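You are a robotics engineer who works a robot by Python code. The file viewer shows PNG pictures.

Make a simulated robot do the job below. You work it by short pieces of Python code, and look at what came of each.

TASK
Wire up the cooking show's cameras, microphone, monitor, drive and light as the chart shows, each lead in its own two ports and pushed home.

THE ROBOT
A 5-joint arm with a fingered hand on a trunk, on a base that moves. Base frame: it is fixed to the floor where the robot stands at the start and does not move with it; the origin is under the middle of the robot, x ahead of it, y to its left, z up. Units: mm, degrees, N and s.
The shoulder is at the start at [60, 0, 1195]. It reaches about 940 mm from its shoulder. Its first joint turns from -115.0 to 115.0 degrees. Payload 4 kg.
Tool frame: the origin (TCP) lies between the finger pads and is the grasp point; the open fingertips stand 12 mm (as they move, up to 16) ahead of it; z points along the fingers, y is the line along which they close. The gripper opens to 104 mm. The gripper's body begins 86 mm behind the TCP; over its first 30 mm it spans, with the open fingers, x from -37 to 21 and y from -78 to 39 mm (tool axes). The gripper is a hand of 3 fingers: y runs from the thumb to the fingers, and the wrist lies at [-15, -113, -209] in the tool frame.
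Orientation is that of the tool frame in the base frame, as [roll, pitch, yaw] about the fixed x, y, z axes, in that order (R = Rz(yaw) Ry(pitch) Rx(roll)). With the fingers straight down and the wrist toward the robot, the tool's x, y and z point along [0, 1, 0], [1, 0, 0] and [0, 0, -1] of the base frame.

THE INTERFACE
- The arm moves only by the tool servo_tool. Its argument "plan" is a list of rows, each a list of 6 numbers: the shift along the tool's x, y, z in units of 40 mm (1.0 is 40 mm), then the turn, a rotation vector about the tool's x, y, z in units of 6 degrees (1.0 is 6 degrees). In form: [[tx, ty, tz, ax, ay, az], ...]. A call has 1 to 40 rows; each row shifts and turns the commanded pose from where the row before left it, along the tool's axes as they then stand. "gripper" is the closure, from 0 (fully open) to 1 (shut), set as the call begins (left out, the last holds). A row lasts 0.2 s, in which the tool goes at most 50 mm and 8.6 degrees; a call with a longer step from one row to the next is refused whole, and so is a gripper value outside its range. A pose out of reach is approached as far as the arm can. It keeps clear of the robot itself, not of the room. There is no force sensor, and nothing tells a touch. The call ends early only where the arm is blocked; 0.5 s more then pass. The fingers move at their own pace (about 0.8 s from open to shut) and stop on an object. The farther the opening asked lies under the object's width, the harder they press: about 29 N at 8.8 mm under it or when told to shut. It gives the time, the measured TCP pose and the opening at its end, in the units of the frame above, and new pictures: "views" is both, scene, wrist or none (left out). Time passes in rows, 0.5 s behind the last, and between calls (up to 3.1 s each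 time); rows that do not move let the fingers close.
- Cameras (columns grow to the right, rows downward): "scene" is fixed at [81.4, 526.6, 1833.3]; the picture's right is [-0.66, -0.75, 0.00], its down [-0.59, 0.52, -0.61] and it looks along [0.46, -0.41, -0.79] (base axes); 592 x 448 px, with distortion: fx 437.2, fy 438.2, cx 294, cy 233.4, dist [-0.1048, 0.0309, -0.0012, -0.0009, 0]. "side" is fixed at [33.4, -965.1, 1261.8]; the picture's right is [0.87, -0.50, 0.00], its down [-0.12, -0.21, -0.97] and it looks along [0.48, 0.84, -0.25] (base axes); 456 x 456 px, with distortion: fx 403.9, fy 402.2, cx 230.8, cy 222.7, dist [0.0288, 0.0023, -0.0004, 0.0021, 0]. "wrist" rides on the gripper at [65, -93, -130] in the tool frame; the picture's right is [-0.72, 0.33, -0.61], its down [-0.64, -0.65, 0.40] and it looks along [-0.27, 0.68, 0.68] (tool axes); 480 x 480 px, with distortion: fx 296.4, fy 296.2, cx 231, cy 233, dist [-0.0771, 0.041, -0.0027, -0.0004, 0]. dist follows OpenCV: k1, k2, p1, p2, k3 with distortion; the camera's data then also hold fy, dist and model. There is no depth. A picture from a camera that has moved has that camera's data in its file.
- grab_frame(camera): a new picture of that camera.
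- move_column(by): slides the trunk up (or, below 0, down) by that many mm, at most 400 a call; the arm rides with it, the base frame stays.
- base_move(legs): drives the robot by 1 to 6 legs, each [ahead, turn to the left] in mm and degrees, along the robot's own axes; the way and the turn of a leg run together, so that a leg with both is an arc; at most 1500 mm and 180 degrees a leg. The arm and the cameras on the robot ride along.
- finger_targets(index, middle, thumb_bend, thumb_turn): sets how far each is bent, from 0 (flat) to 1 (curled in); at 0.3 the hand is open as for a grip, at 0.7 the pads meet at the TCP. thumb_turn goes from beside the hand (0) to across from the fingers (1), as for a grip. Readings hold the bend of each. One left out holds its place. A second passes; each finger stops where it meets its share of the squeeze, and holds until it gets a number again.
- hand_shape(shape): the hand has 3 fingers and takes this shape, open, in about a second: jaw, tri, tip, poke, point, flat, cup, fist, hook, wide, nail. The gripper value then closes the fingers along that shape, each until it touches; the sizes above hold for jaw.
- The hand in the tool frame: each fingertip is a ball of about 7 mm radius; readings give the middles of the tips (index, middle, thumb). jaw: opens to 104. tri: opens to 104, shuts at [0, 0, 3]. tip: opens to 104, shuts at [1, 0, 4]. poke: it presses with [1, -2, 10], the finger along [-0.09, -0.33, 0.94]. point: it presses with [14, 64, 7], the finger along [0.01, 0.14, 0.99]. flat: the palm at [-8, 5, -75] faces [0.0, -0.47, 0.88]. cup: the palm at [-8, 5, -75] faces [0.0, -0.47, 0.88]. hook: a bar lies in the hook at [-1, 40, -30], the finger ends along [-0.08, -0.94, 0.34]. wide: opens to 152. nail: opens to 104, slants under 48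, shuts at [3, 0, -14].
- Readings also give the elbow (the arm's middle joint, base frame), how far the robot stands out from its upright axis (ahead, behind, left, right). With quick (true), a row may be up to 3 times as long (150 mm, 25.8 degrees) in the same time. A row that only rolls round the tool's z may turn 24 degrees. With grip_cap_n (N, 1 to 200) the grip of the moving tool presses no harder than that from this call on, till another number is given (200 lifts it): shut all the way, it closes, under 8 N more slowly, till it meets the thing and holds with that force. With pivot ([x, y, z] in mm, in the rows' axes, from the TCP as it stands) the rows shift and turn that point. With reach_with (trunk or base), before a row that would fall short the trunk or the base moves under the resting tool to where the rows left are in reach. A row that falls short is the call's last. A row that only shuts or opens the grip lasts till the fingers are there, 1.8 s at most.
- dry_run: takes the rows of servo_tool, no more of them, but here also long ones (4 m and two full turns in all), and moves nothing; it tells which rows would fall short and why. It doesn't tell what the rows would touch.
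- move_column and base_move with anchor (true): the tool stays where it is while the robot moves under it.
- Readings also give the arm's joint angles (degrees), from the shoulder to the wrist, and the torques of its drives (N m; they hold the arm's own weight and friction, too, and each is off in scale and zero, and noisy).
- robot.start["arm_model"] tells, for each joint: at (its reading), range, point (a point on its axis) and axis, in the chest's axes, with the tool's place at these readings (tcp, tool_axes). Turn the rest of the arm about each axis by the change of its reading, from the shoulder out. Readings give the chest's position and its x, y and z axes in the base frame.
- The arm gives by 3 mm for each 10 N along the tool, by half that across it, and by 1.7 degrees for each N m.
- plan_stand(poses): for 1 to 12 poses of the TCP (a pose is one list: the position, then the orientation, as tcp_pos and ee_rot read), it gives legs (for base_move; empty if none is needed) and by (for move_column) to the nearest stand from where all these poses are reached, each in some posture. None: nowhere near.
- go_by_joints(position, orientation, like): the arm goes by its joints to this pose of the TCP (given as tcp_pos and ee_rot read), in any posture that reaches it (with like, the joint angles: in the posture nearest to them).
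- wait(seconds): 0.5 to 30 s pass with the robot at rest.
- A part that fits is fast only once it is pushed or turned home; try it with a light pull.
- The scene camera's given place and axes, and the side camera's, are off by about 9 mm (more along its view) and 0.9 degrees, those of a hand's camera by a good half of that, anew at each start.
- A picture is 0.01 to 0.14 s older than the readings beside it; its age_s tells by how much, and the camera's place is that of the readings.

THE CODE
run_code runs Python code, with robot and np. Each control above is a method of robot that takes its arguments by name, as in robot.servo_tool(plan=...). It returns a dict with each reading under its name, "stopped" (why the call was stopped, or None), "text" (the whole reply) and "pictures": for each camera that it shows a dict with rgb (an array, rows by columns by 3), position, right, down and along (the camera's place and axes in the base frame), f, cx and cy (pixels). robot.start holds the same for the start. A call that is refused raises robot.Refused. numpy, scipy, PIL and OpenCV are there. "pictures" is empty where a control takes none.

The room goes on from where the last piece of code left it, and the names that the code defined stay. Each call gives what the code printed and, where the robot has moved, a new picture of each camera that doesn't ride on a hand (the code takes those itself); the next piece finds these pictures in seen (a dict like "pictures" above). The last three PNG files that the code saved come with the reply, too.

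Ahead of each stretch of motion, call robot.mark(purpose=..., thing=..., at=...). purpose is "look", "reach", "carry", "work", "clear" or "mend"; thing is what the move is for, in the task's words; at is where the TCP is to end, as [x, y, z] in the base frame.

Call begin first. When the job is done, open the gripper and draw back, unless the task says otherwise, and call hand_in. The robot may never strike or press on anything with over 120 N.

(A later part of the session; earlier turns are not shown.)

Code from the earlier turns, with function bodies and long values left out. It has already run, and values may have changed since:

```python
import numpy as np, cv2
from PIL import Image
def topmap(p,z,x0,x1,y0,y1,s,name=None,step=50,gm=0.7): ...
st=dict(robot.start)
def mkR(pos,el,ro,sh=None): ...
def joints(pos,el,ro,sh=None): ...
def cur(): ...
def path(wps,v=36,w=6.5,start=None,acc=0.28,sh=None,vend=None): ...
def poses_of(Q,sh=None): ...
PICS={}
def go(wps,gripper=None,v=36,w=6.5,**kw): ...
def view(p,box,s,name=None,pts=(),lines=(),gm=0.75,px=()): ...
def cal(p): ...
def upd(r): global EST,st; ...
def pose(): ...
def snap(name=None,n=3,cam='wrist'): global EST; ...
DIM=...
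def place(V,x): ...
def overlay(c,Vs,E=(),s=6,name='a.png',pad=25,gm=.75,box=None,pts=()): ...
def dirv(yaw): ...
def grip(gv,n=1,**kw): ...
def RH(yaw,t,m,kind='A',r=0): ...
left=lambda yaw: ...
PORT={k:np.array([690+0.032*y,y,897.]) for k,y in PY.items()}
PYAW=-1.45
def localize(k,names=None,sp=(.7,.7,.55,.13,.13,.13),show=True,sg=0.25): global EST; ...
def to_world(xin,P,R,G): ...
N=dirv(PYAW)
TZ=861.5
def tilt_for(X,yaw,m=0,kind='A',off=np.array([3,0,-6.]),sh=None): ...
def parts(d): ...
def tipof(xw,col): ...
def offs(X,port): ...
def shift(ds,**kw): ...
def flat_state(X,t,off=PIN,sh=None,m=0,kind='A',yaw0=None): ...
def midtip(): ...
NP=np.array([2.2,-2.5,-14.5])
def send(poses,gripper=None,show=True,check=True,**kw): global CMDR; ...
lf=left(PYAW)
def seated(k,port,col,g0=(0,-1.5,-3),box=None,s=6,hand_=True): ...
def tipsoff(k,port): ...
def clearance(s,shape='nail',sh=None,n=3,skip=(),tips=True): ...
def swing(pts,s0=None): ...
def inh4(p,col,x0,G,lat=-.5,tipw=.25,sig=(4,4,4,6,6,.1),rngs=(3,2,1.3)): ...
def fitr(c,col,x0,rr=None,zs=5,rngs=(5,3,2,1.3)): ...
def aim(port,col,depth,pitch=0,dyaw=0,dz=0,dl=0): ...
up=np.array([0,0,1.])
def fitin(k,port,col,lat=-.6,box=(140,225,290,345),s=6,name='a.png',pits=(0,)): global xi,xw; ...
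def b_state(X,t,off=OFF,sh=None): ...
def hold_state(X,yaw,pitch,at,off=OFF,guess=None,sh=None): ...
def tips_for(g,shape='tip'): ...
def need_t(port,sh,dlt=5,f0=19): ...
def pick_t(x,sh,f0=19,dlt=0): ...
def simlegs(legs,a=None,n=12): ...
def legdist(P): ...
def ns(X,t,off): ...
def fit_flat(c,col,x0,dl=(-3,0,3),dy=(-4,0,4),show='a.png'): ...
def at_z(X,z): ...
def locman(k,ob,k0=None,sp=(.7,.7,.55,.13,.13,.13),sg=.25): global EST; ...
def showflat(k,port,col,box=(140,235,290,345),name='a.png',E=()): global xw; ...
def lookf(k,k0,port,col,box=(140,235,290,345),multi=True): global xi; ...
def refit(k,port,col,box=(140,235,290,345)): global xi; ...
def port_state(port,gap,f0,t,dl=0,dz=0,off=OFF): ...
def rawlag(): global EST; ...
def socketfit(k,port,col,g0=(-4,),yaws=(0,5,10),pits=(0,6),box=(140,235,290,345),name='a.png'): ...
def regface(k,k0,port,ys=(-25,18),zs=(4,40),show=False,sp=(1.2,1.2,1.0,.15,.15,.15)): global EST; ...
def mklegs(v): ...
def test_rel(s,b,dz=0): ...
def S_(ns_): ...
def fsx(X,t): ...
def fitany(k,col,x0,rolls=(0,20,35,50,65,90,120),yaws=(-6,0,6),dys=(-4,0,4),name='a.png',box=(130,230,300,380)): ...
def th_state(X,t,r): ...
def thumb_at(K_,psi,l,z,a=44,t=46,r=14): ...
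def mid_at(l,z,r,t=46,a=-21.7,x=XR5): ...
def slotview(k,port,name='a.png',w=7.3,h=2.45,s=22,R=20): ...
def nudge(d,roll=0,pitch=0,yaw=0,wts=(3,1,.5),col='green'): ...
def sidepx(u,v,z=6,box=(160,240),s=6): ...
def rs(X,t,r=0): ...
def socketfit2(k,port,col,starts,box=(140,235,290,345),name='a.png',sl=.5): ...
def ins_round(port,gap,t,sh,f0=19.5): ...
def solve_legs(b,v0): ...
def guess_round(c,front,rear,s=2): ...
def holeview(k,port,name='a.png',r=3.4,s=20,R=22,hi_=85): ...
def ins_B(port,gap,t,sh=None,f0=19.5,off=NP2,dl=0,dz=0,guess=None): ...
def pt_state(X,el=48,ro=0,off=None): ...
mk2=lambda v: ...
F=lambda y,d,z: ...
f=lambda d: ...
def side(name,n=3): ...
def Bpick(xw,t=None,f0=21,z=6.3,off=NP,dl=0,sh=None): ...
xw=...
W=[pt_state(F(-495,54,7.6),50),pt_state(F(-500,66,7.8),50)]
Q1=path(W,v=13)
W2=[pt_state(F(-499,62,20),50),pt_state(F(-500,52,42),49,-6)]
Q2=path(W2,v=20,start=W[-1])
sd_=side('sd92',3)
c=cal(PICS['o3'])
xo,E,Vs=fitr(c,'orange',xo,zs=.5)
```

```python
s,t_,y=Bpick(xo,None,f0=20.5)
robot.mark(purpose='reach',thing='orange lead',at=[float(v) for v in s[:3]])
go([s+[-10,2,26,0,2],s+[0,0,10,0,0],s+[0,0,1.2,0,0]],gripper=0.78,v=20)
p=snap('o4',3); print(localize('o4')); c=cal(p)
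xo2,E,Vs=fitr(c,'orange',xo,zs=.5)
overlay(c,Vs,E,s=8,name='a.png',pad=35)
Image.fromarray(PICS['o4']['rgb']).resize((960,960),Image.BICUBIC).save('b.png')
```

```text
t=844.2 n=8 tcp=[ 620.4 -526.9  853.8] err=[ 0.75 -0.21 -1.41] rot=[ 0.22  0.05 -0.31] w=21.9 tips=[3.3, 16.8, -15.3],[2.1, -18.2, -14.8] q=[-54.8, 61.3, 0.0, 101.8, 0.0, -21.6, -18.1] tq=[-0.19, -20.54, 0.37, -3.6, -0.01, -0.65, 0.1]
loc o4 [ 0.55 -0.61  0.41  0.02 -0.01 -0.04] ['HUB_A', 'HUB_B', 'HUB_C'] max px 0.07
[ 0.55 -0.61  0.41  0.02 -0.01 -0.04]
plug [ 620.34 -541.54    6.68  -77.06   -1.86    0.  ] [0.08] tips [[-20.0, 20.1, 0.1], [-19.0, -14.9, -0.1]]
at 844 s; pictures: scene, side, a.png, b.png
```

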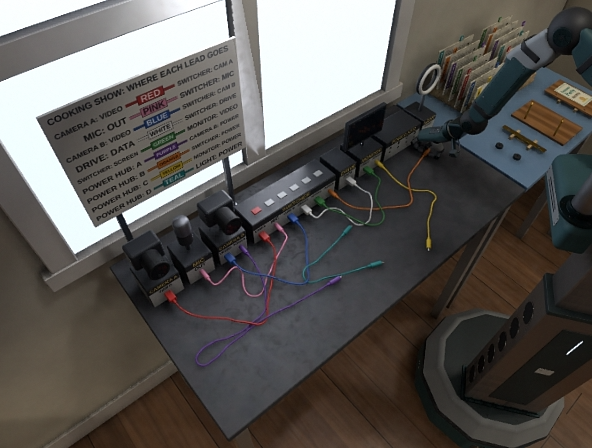

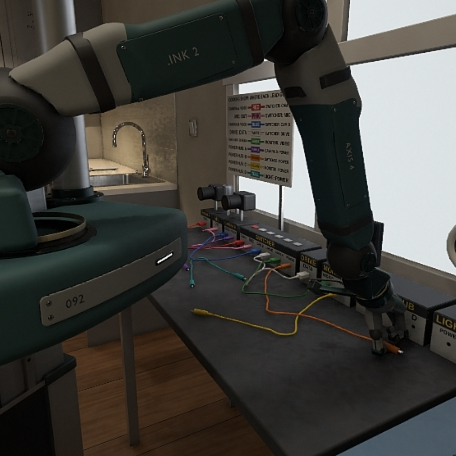

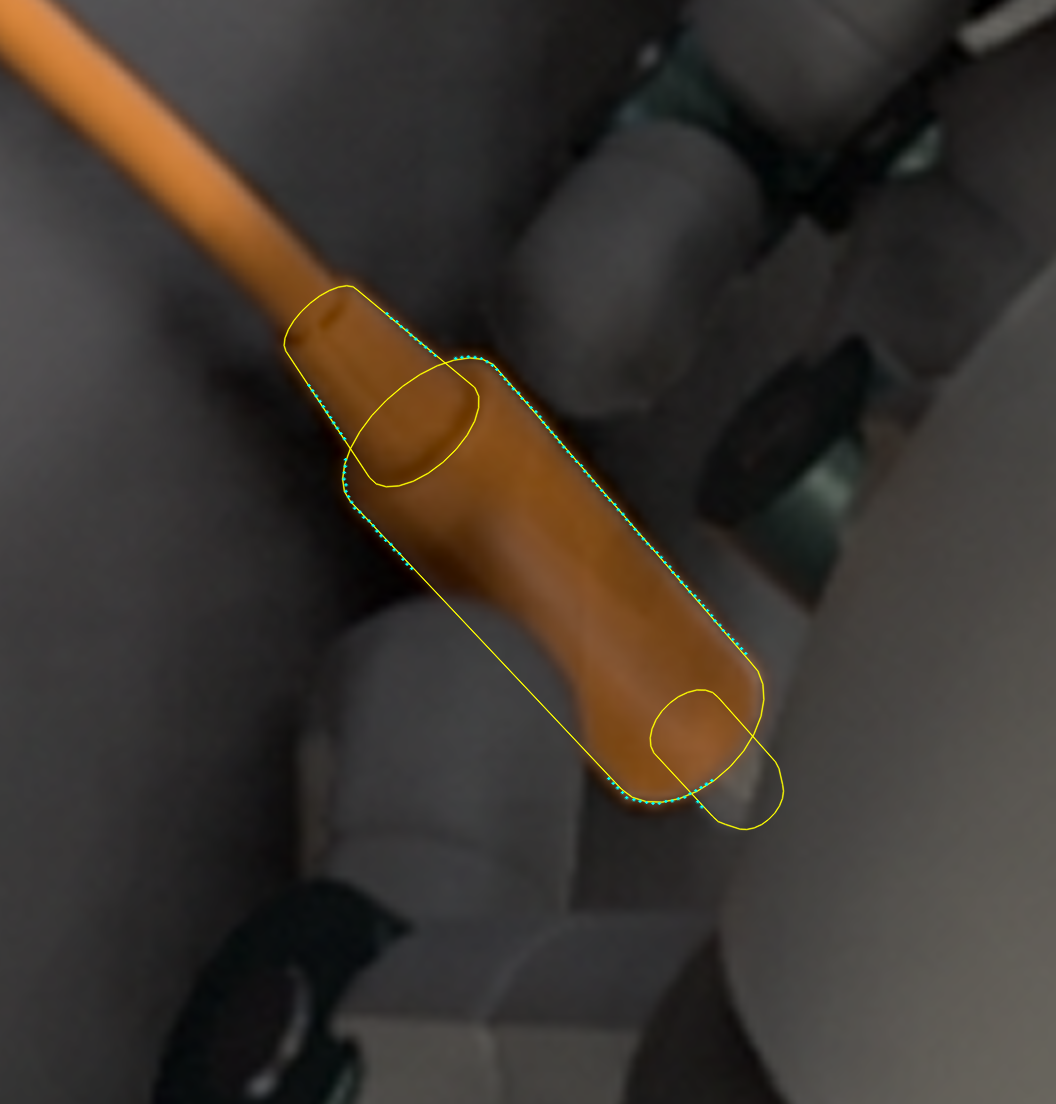

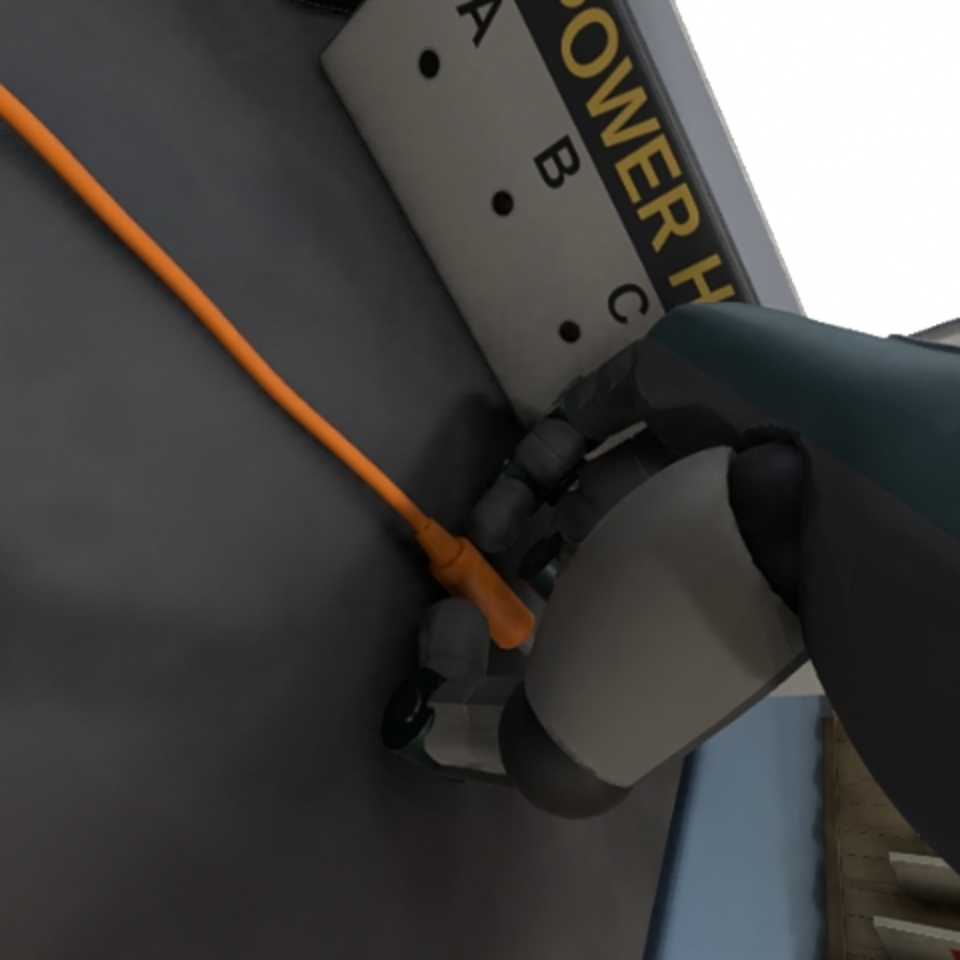

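```python
shift([-left(xo2[3])*.6-up*.5],gripper=1.0,grip_cap_n=3)
grip(1.0)
p=snap('o5',3); print(localize('o5')); c=cal(p)
xo3,E,Vs=fitr(c,'orange',xo2,zs=1)
overlay(c,Vs,E,s=8,name='a.png',pad=35)
```

```text
t=844.9 n=1 tcp=[ 619.3 -526.5  854. ] err=[-0.47  0.83  0.56] rot=[ 0.04 -0.11 -0.04] w=11.1 tips=[3.8, 11.2, -13.7],[1.6, -13.9, -14.9] q=[-54.8, 61.2, 0.0, 102.0, 0.0, -21.7, -18.0] tq=[-0.49, -18.27, 0.21, -2.43, -0.02, 0.13, 0.08]
t=845.6 tcp=[618.8, -526.5, 853.8] w=8.6 tips=[[3.4, 10.1, -13.6], [-9.3, -3.5, -52.4], [1.5, -12.8, -15.4]] bend=[0.75, 0.96, 0.5, 1.0] tq=[-0.16, -18.66, 0.25, -2.39, 0.0, -0.16, 0.08]
loc o5 [ 0.83  0.46  0.31 -0.02 -0.   -0.01] ['HUB_A', 'HUB_B', 'HUB_C'] max px 0.13
[ 0.83  0.46  0.31 -0.02 -0.   -0.01]
plug [ 619.44 -541.43    6.8   -77.12   -1.04    0.  ] [0.11] tips [[-20.2, 13.4, -0.9], [-18.9, -9.5, 1.2]]
at 846 s; pictures: scene, side, a.png
```

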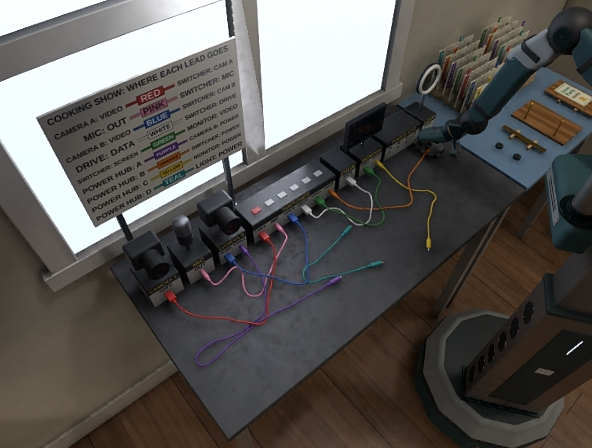

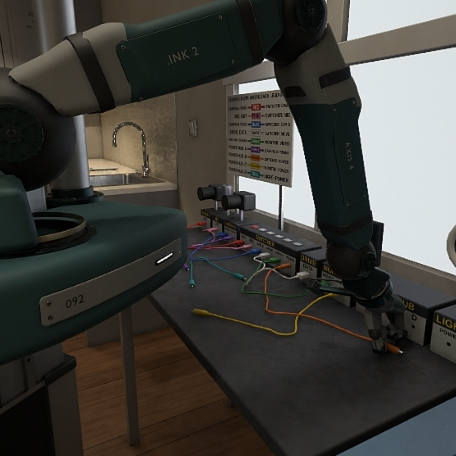

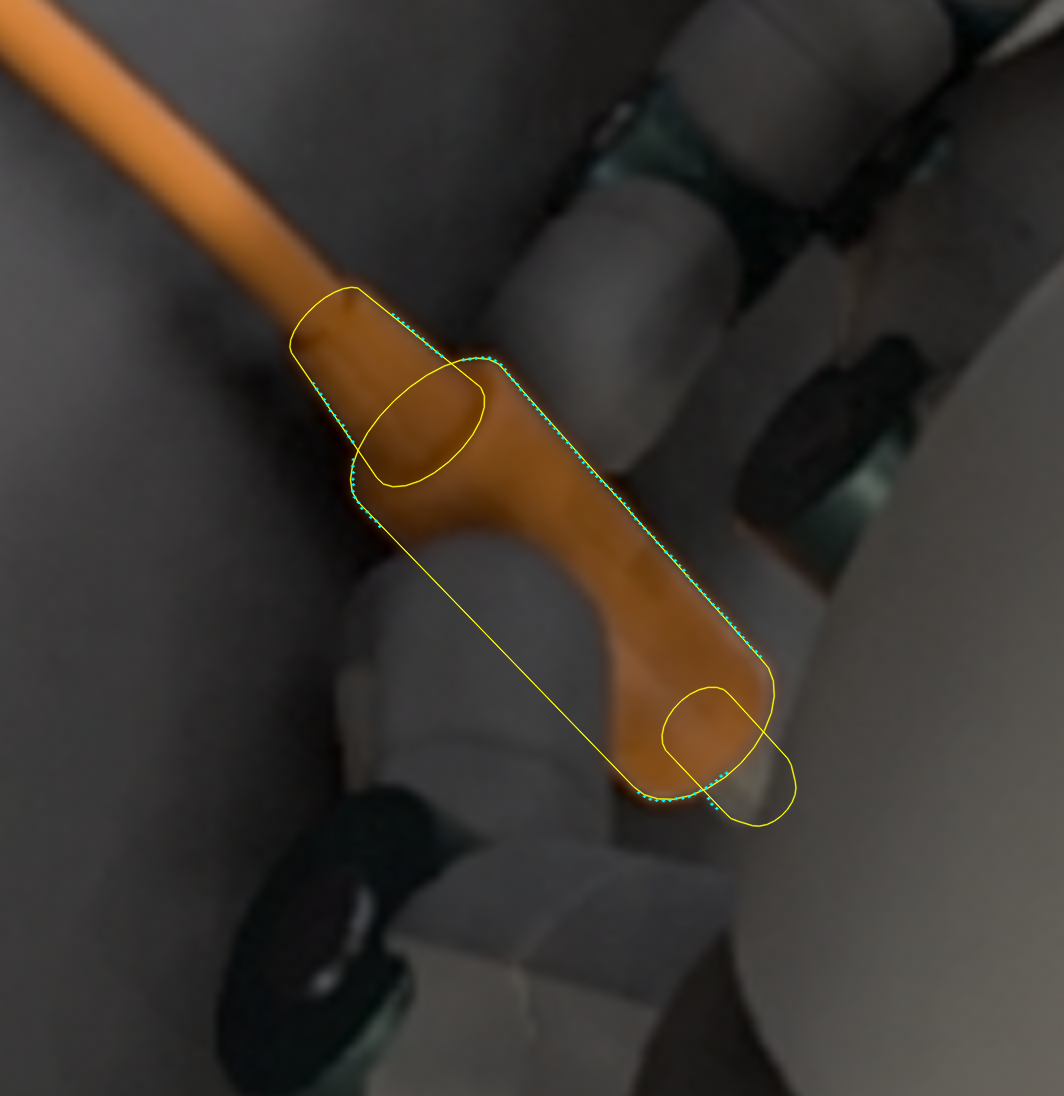

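```python
m=midtip(); P_,R_=pose(); X0=P_+R_@m; print(X0-[0,0,TZ])
Wc=[]
for u,t in ((.5,20),(1,28.5)):
    s,y=flat_state(X0+u*np.array([-24,10,.1]),-t,off=m); Wc.append(s); print(y-180)
G=RH(0,28.5,0,'B').T; xi=np.r_[m@G+[19.6,-.7,0],0,0,0]
Xp=lambda gap,dl=0,dz=0,port='HUB_B': PORT[port]-N*(gap+19.6)+lf*dl+up*dz
Ws=swing([(np.r_[578,-490,TZ+17],-42),(np.r_[580,-462,TZ+28],-18),(Xp(48,-2),-4),(Xp(26),PYAW)],s0=Wc[-1])
Q=path(Wc+Ws,v=16,w=5)
for q in Q[::2]: print(q.round(1),clearance(q,n=2),(q[:3]+mkR(q[:3],q[3],q[4])@m-[0,0,TZ]).round(1))
print(len(Q))
```

```text
[ 617.01 -521.9     6.95]
-66.18088092945139
-57.08673223466836
[ 618.9 -526.5  854.7   51.4  -18.8] [(-2, 'idxtip', 'table'), (-1, 'thtip', 'table')] [ 616.3 -521.6    7. ]
[ 615.  -525.2  855.1   50.4  -24.1] [(-2, 'idxtip', 'table'), (-1, 'thtip', 'table')] [ 611.8 -519.7    7. ]
[ 607.9 -522.5  855.8   48.2  -32.6] [(-2, 'idxtip', 'table'), (-1, 'thtip', 'table')] [ 603.5 -516.3    7. ]
[ 600.2 -519.4  856.8   44.7  -40.9] [(-2, 'idxtip', 'table'), (-1, 'thtip', 'table')] [ 594.3 -512.6    6.9]
[ 590.9 -511.5  860.2   48.4  -48.4] [(0, 'idxtip', 'table'), (2, 'idxDIP', 'table')] [ 584.8 -504.3   10.2]
[ 584.4 -501.5  865.1   54.8  -54.4] [(3, 'idxDIP', 'table'), (4, 'idxtip', 'table')] [ 578.8 -494.2   15.1]
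[ 583.7 -491.4  869.6   59.   -61.7] [(5, 'idxDIP', 'table'), (7, 'idxtip', 'table')] [ 578.  -484.    19.5]
[ 584.7 -481.5  874.    62.1  -69.6] [(7, 'idxDIP', 'table'), (10, 'idxtip', 'table')] [ 578.4 -474.1   23.6]
[ 586.5 -471.6  877.9   64.4  -77.7] [(8, 'idxDIP', 'table'), (13, 'idxtip', 'table')] [ 579.5 -464.5   27.2]
[ 596.3 -461.5  880.8   66.   -86.1] [(9, 'idxDIP', 'table'), (14, 'idxPIP', 'table')] [ 588.4 -454.9   29.9]
[ 623.5 -453.3  882.7   67.   -93.9] [(10, 'idxDIP', 'table'), (12, 'idxPIP', 'table')] [ 614.8 -447.2   31.4]
[ 641.5 -451.9  882.8   67.2  -96.3] [(9, 'idxDIP', 'table'), (12, 'idxPIP', 'table')] [ 632.6 -445.9   31.5]
24
at 846 s; pictures: none, as the robot has not moved
```

```python
robot.mark(purpose='carry',thing='orange lead',at=[float(v) for v in Ws[-1][:3]])
send(poses_of(Q))
p=snap('o6',3); print(localize('o6'))
Image.fromarray(PICS['o6']['rgb']).resize((960,960),Image.BICUBIC).save('b.png')
BOXB=(195,235,305,355)
fitin('o6','HUB_B','orange',lat=.7,box=BOXB,s=8,pits=(0,6,12))
```

```text
t=850.9 n=24 tcp=[ 643.2 -452.9  882.3] err=[-1.2  -1.01 -0.5 ] rot=[-0.06 -0.05 -0.03] w=7.1 tips=[3.4, 10.1, -13.6],[3.3, -12.7, -14.5] q=[-66.0, 60.0, 0.0, 91.4, 0.0, 5.6, -96.6] tq=[-0.57, -21.9, 0.18, -4.58, -0.01, -0.4, 0.04]
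loc o6 [ 1.04  1.24 -0.2   0.06  0.01  0.04] ['HUB_C', 'HUB_D'] max px 0.24
[ 1.04  1.24 -0.2   0.06  0.01  0.04]
xi [11.97 -3.48 11.49 -3.77  5.97 -0.01] [0.07] tips [-22.3   12.14   1.16 -21.06 -10.63   1.87] 
  world [ 656.05 -447.48  894.28   -0.9     7.09  -36.38] front [-25.    -1.03   1.34] tip [-15.57  -0.94   2.51] lag [-1.07 -1.51 -0.51] ['HUB_C', 'HUB_D']
at 851 s; pictures: scene, side, b.png, a.png
```

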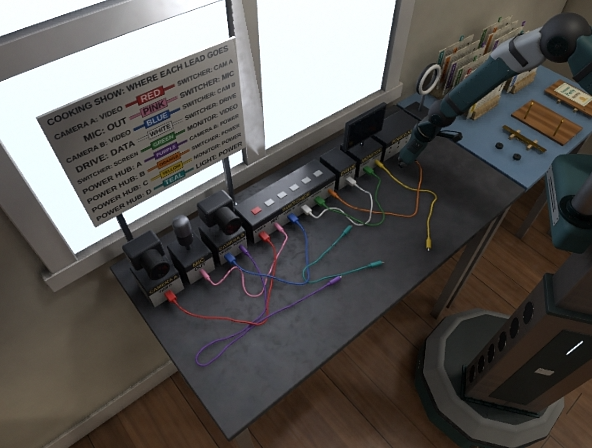

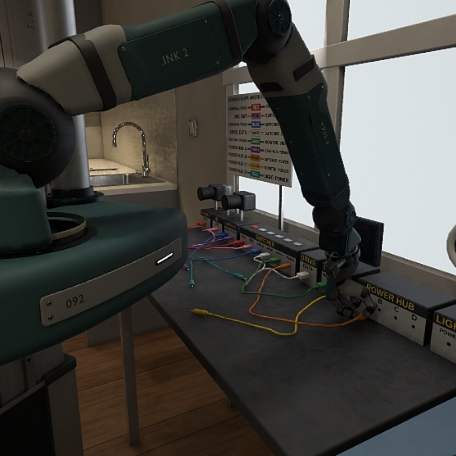

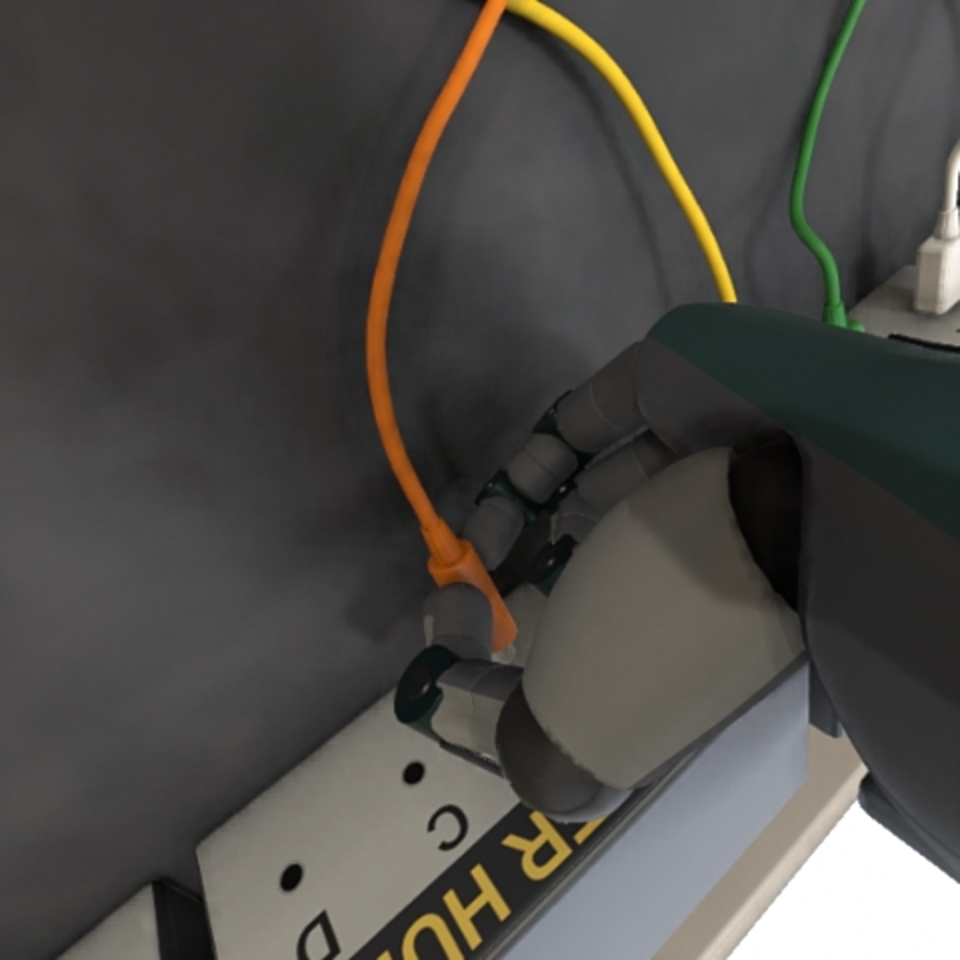

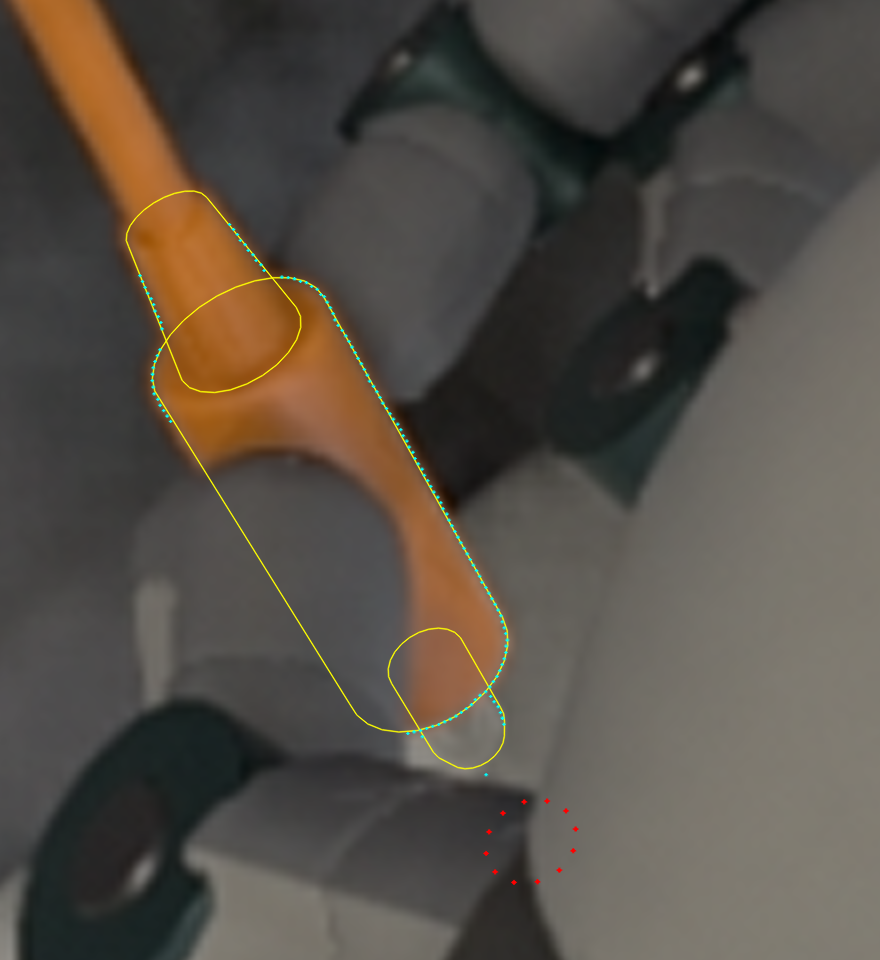

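```python
sd_=side('sd93',6)
Vs=[place(V,xw) for V in parts(DIM['barrel'])]
im1=overlay(sd_,Vs,(),s=14,name=None,box=np.array([340,290,400,335]),gm=.55,pts=[PORT[k] for k in PORT])
im2=view(sd_,(340,290,400,335),14,gm=.55)
Image.fromarray(np.hstack([im1,im2])).save('a.png')
# spread of the fit under different assumptions
for lat in (0,.7,1.5):
    x_,sd,E,res,q=inh4(PICS['o6'],'orange',xi,G,lat=lat,tipw=.15,sig=(6,6,6,12,12,.1),rngs=(2,1.5,1.2)); c=cal(PICS['o6']); w=to_world(x_,c['P'],c['R'],G)
    print(lat,w[3:5].round(1),offs(w[:3],'HUB_B').round(2),offs(tipof(w,'orange'),'HUB_B').round(2),res,sd.round(2))
```

```text
0 [-1.1  8.1] [-24.39  -0.89   0.94] [-14.99  -0.84   2.28] [0.07] [0.17 0.15 0.11 0.38 0.32 0.1 ]
0.7 [-0.9  7.1] [-25.    -1.03   1.34] [-15.57  -0.94   2.51] [0.07] [0.17 0.14 0.11 0.37 0.31 0.1 ]
1.5 [-0.6  5.9] [-25.73  -1.18   1.8 ] [-16.28  -1.04   2.77] [0.07] [0.17 0.14 0.1  0.35 0.29 0.1 ]
at 851 s; pictures: a.png
```

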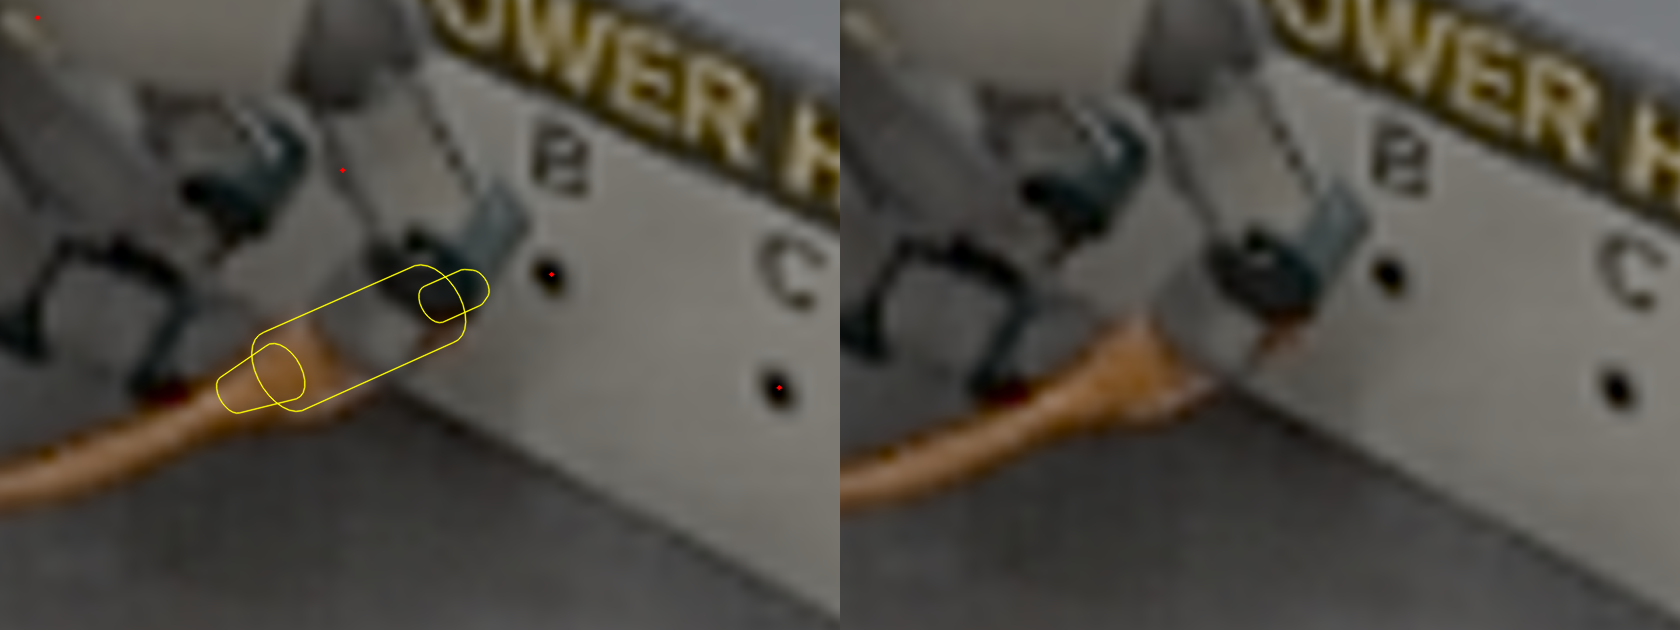

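```python
s=aim('HUB_B','orange',-2.0,pitch=1); print(s-cur(),clearance(s,n=3))
robot.mark(purpose='work',thing='orange lead',at=[float(v) for v in s[:3]+N*11])
go([s],v=8,w=2.5)
p=snap('o7',3); print(localize('o7'))
fitin('o7','HUB_B','orange',lat=.7,box=BOXB,s=8)
holeview('o7','HUB_B',name='b.png',R=18,s=22,hi_=98)
```

```text
[12.35  0.68 -0.1   6.16  0.51] [(10, 'idxDIP', 'table'), (13, 'idxPIP', 'table'), (16, 'idxtip', 'table')]
t=852.3 n=6 tcp=[ 655.7 -450.1  882.8] err=[-0.64  0.38 -0.03] rot=[ 0.18 -0.34 -0.11] w=7.1 tips=[3.4, 10.1, -13.6],[3.3, -12.7, -14.5] q=[-65.9, 62.9, 0.0, 82.7, 0.0, 17.3, -95.8] tq=[-0.45, -21.97, 0.22, -5.21, -0.01, -0.22, 0.06]
loc o7 [ 0.45  0.43 -0.72  0.07  0.02  0.02] ['HUB_C', 'HUB_D'] max px 0.19
[ 0.45  0.43 -0.72  0.07  0.02  0.02]
xi [11.87 -3.53 11.67 -3.94  6.53 -0.01] [0.09] tips [-22.24  12.13   1.2  -20.93 -10.64   1.89] 
  world [ 669.09 -446.44  892.18   -1.33    1.92  -37.09] front [-11.99   0.34  -0.76] tip [-2.49  0.36 -0.45] lag [-0.7  -1.86  0.52] ['HUB_C', 'HUB_D']
at 852 s; pictures: scene, side, a.png, b.png
```

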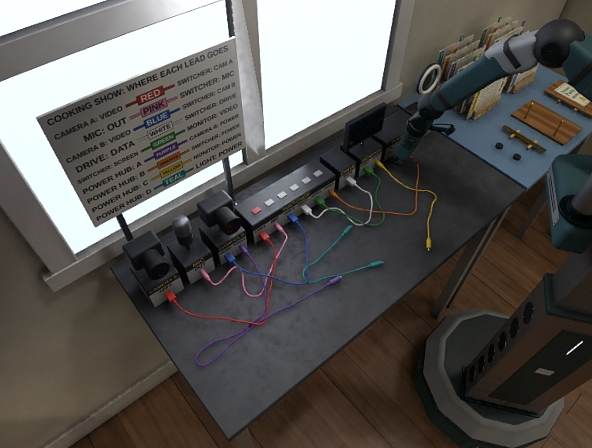

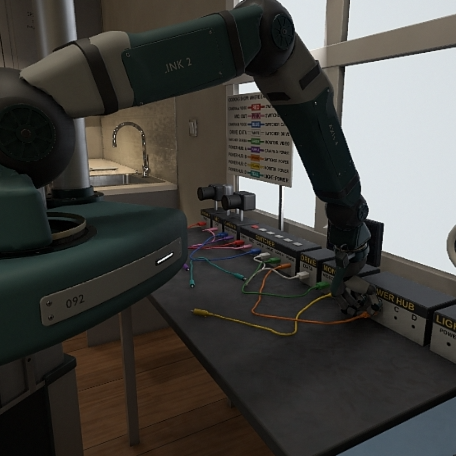

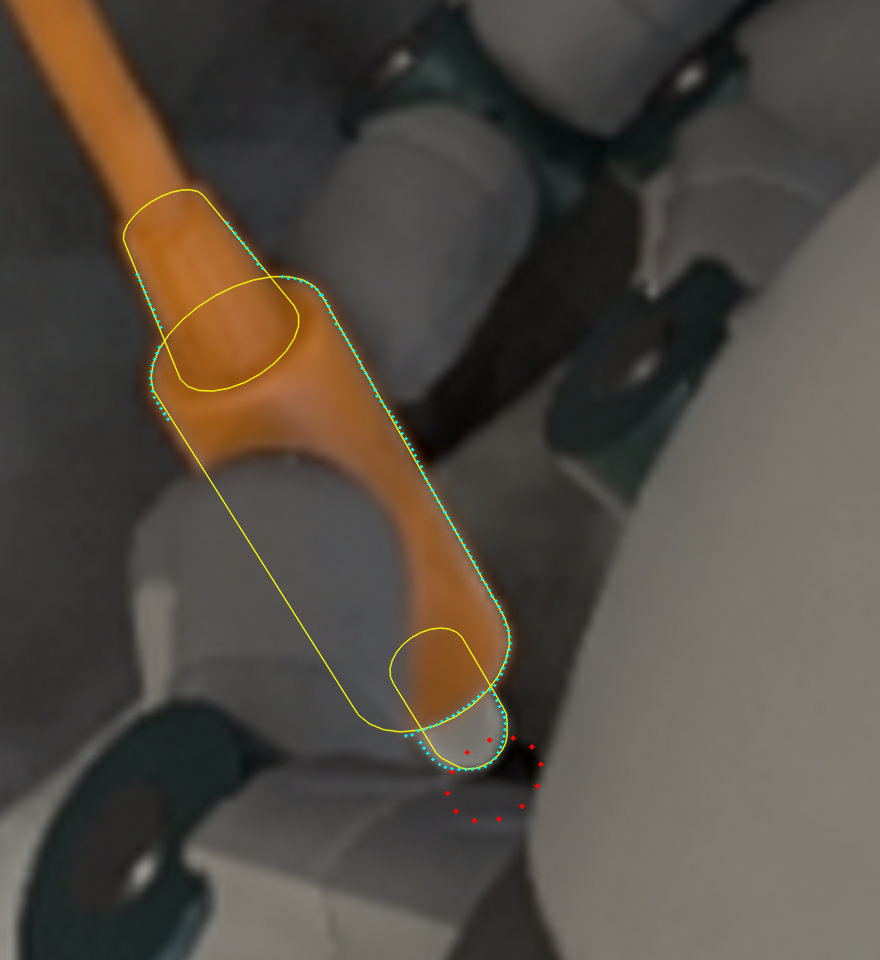

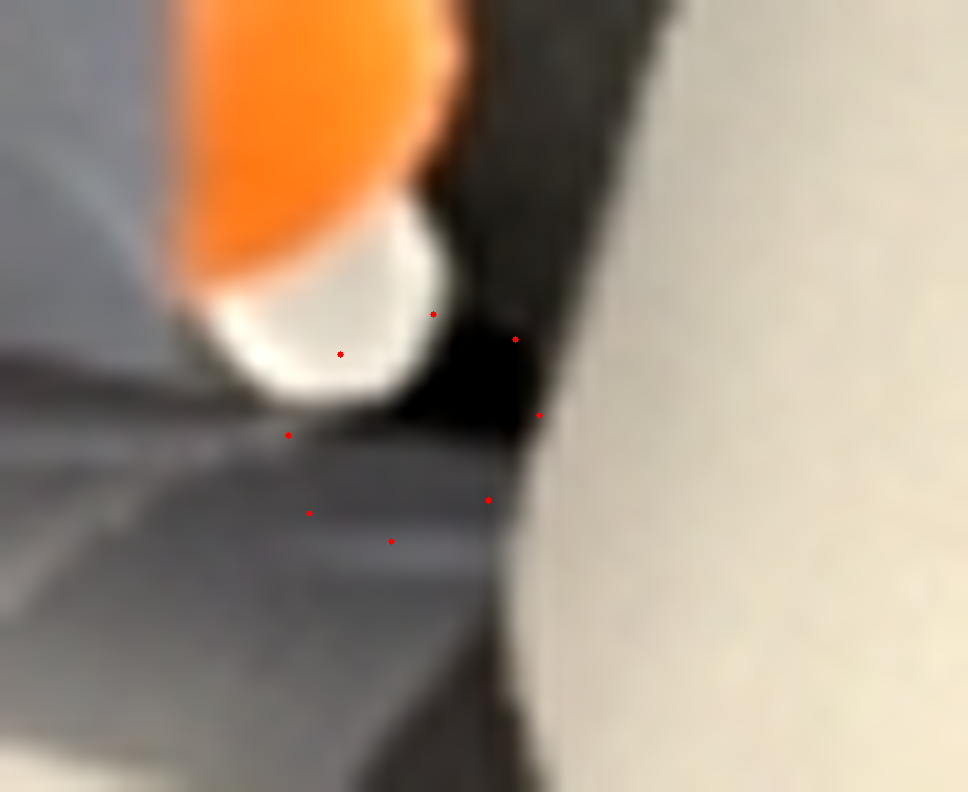

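```python
d0=-lf*.4+up*.45
shift([d0+N*1.5,d0+N*4,d0+N*6.6],grip_cap_n=6)
p=snap('o8',3); print(localize('o8'))
fitin('o8','HUB_B','orange',lat=.7,box=BOXB,s=8)
holeview('o8','HUB_B',name='b.png',R=18,s=22,hi_=98)
```

```text
t=853.3 n=3 tcp=[ 661.6 -451.5  882. ] err=[-0.99 -0.79 -0.41] rot=[-0.1   0.01  0.15] w=6.8 tips=[2.9, 9.3, -13.9],[3.3, -12.7, -14.5] q=[-65.7, 63.6, 0.0, 81.1, 0.0, 18.3, -96.0] tq=[0.41, -24.0, 0.06, -7.15, -0.03, -1.16, -0.11]
loc o8 [ 0.51  0.95 -0.47  0.06  0.01  0.01] ['HUB_C', 'HUB_D'] max px 0.17
[ 0.51  0.95 -0.47  0.06  0.01  0.01]
xi [11.06 -3.38 12.01 -2.56  7.86 -0.01] [0.07] tips [-20.75  11.76   1.68 -20.36 -10.25   1.96] 
  world [ 674.39 -446.82  892.46    0.54    2.17  -37.16] front [-6.68  0.09 -0.48] tip [ 2.81  0.42 -0.12] lag [ 0.01 -1.28  0.31] ['HUB_C', 'HUB_D']
at 853 s; pictures: scene, side, a.png, b.png
```

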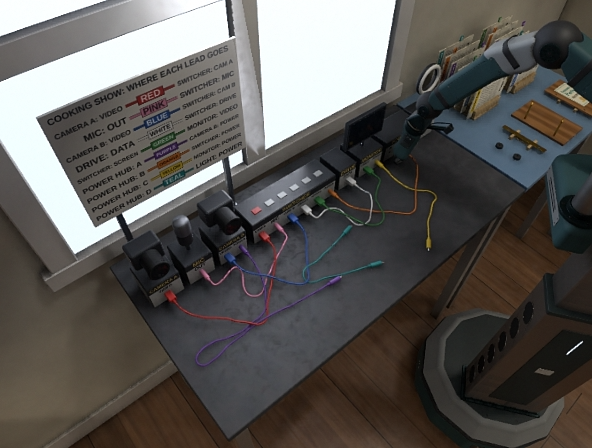

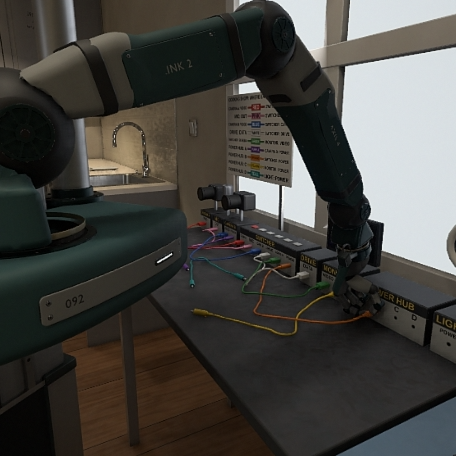

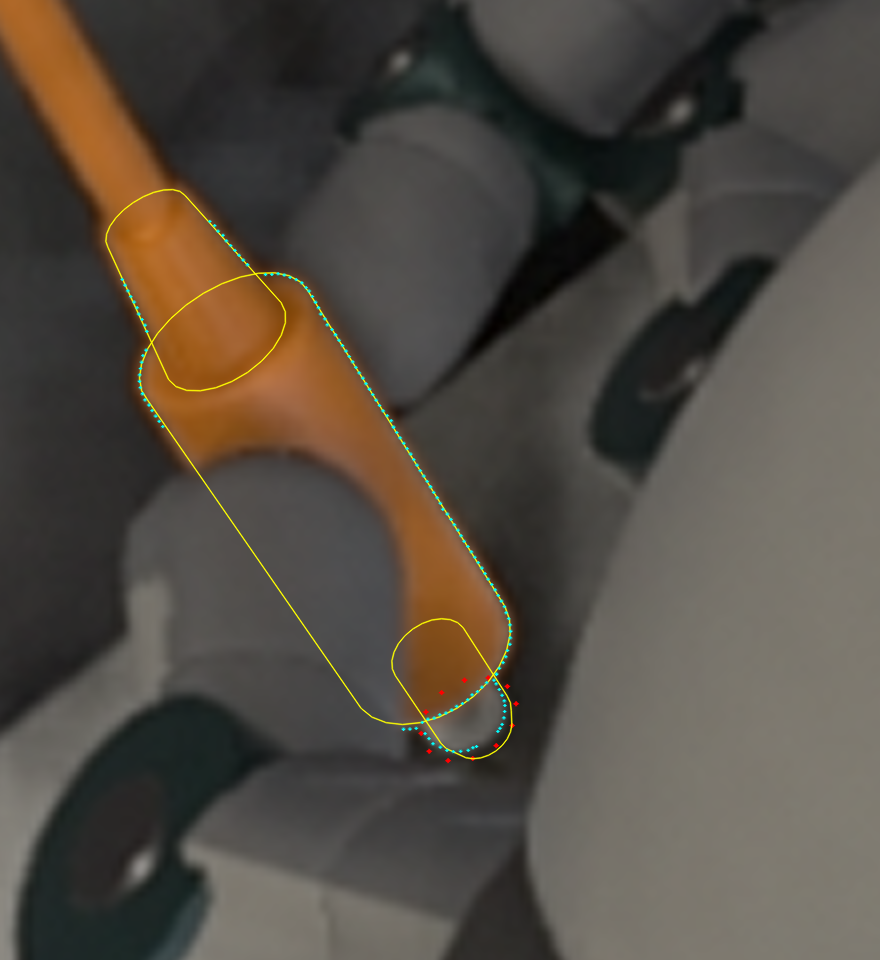

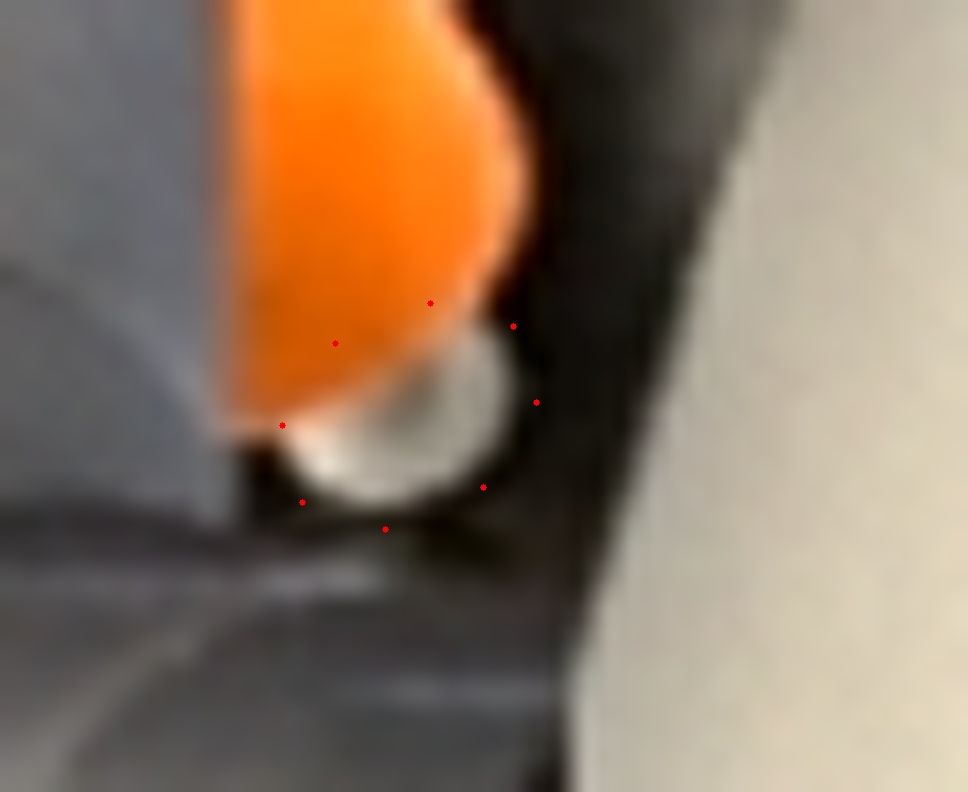

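```python
print(st['fingertips'], tipsoff('o8','HUB_B'))
d0=lf*.5+up*.5
shift([d0*.5+N*.6,d0+N*3.5,d0+N*8,d0+N*11.8],gripper=1.0,grip_cap_n=26)
p=snap('o9',3); print(localize('o9')); print(st['fingertips'], tipsoff('o9','HUB_B'))
xi[0]-=1
fitin('o9','HUB_B','orange',lat=.7,box=BOXB,s=8)
sd_=side('sd94',5); view(sd_,(340,290,400,335),14,gm=.55,name='b.png')
```

```text
[[2.9, 9.3, -13.9], [-8.7, -2.3, -58.8], [3.3, -12.7, -14.5]] [[-27.6, 9.8, -7.0], [-27.1, -7.6, 6.5]]
t=854.5 n=4 tcp=[ 668.4 -453.6  881.3] err=[-5.48 -2.9  -1.19] rot=[-0.14  0.29  0.09] w=5.5 tips=[4.3, 9.2, -14.5],[4.1, -11.5, -15.4] q=[-65.5, 64.8, 0.0, 78.5, 0.0, 20.0, -96.2] tq=[0.65, -27.66, 0.22, -10.96, -0.02, -2.75, -0.29]
loc o9 [1.05 1.05 0.18 0.   0.   0.02] ['HUB_C', 'HUB_D'] max px 0.08
[1.05 1.05 0.18 0.   0.   0.02]
[[4.3, 9.2, -14.5], [-9.3, -2.6, -58.0], [4.1, -11.5, -15.4]] [[-21.1, 9.0, -7.4], [-20.1, -7.0, 5.7]]
xi [ 8.63 -3.42 12.83 -4.39  9.89 -0.01] [0.06] tips [-20.31  11.1    1.38 -18.84  -9.56   2.02] 
  world [ 680.09 -447.07  892.79    0.38    4.6   -37.54] front [-0.97 -0.01 -0.15] tip [8.49 0.29 0.61] lag [ 3.5  -0.62  1.62] ['HUB_C', 'HUB_D']
at 854 s; pictures: scene, side, a.png, b.png
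```

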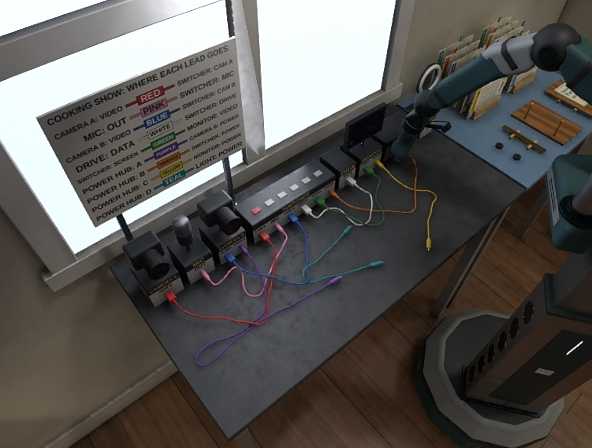

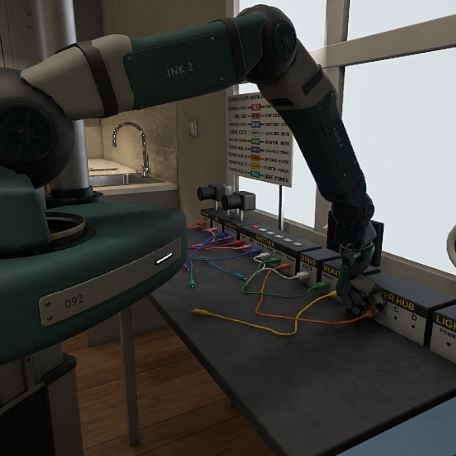

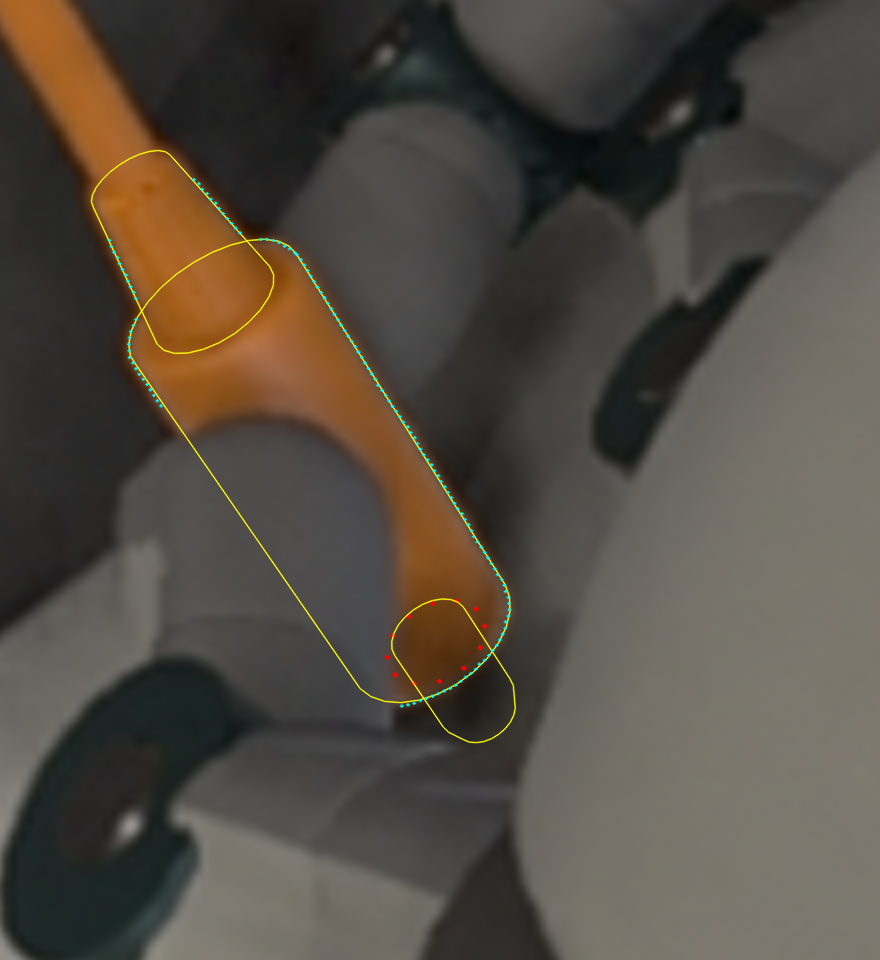

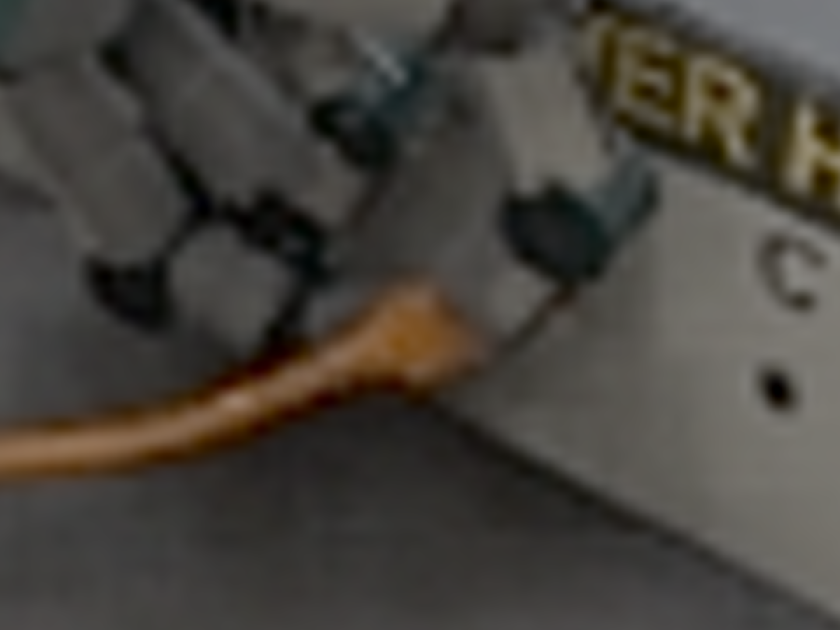

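```python
Image.fromarray(seated('o9','HUB_B','orange',g0=(0,-1,-2),box=BOXB,s=8)).save('b.png')
shift([up*.5+lf*.2+N*1,up*.9+lf*.4+N*2.4])
p=snap('o10',3); print(localize('o10')); print(st['fingertips'], tipsoff('o10','HUB_B'))
fitin('o10','HUB_B','orange',lat=.7,box=BOXB,s=8)
_=seated('o10','HUB_B','orange',g0=(0,-1,-2),box=BOXB,s=8)
```

```text
o9 HUB_B gap,lat,z,yaw,pitch,roll [-1.76 -0.17  0.32  2.24  1.86 -0.  ] sd 0.26 [0.07] 111
t=855.0 n=2 tcp=[ 670.  -451.3  881.6] err=[-2.47  0.08 -0.76] rot=[-0.11  0.29  0.01] w=5.5 tips=[4.3, 9.2, -14.5],[4.1, -11.5, -15.4] q=[-65.5, 65.0, 0.0, 77.8, 0.0, 20.7, -96.3] tq=[0.37, -28.26, 0.3, -12.29, -0.01, -3.09, -0.34]
loc o10 [1.05 0.21 0.03 0.03 0.   0.01] ['HUB_C', 'HUB_D'] max px 0.17
[1.05 0.21 0.03 0.03 0.   0.01]
[[4.3, 9.2, -14.5], [-9.3, -2.6, -58.0], [4.1, -11.5, -15.4]] [[-20.0, 9.3, -6.9], [-19.0, -6.6, 6.3]]
xi [ 8.71 -3.47 12.46 -4.57  8.44 -0.01] [0.06] tips [-20.39  11.08   1.24 -18.88  -9.57   1.9 ] 
  world [ 681.27 -447.    892.94   -0.59    3.27  -37.56] front [0.21 0.08 0.  ] tip [9.69 0.23 0.54] lag [ 4.97 -0.56  2.11] ['HUB_C', 'HUB_D']
o10 HUB_B gap,lat,z,yaw,pitch,roll [-0.38 -0.02  0.33  1.22  1.21 -0.  ] sd 0.26 [0.08] 110
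at 855 s; pictures: scene, side, b.png, a.png
```

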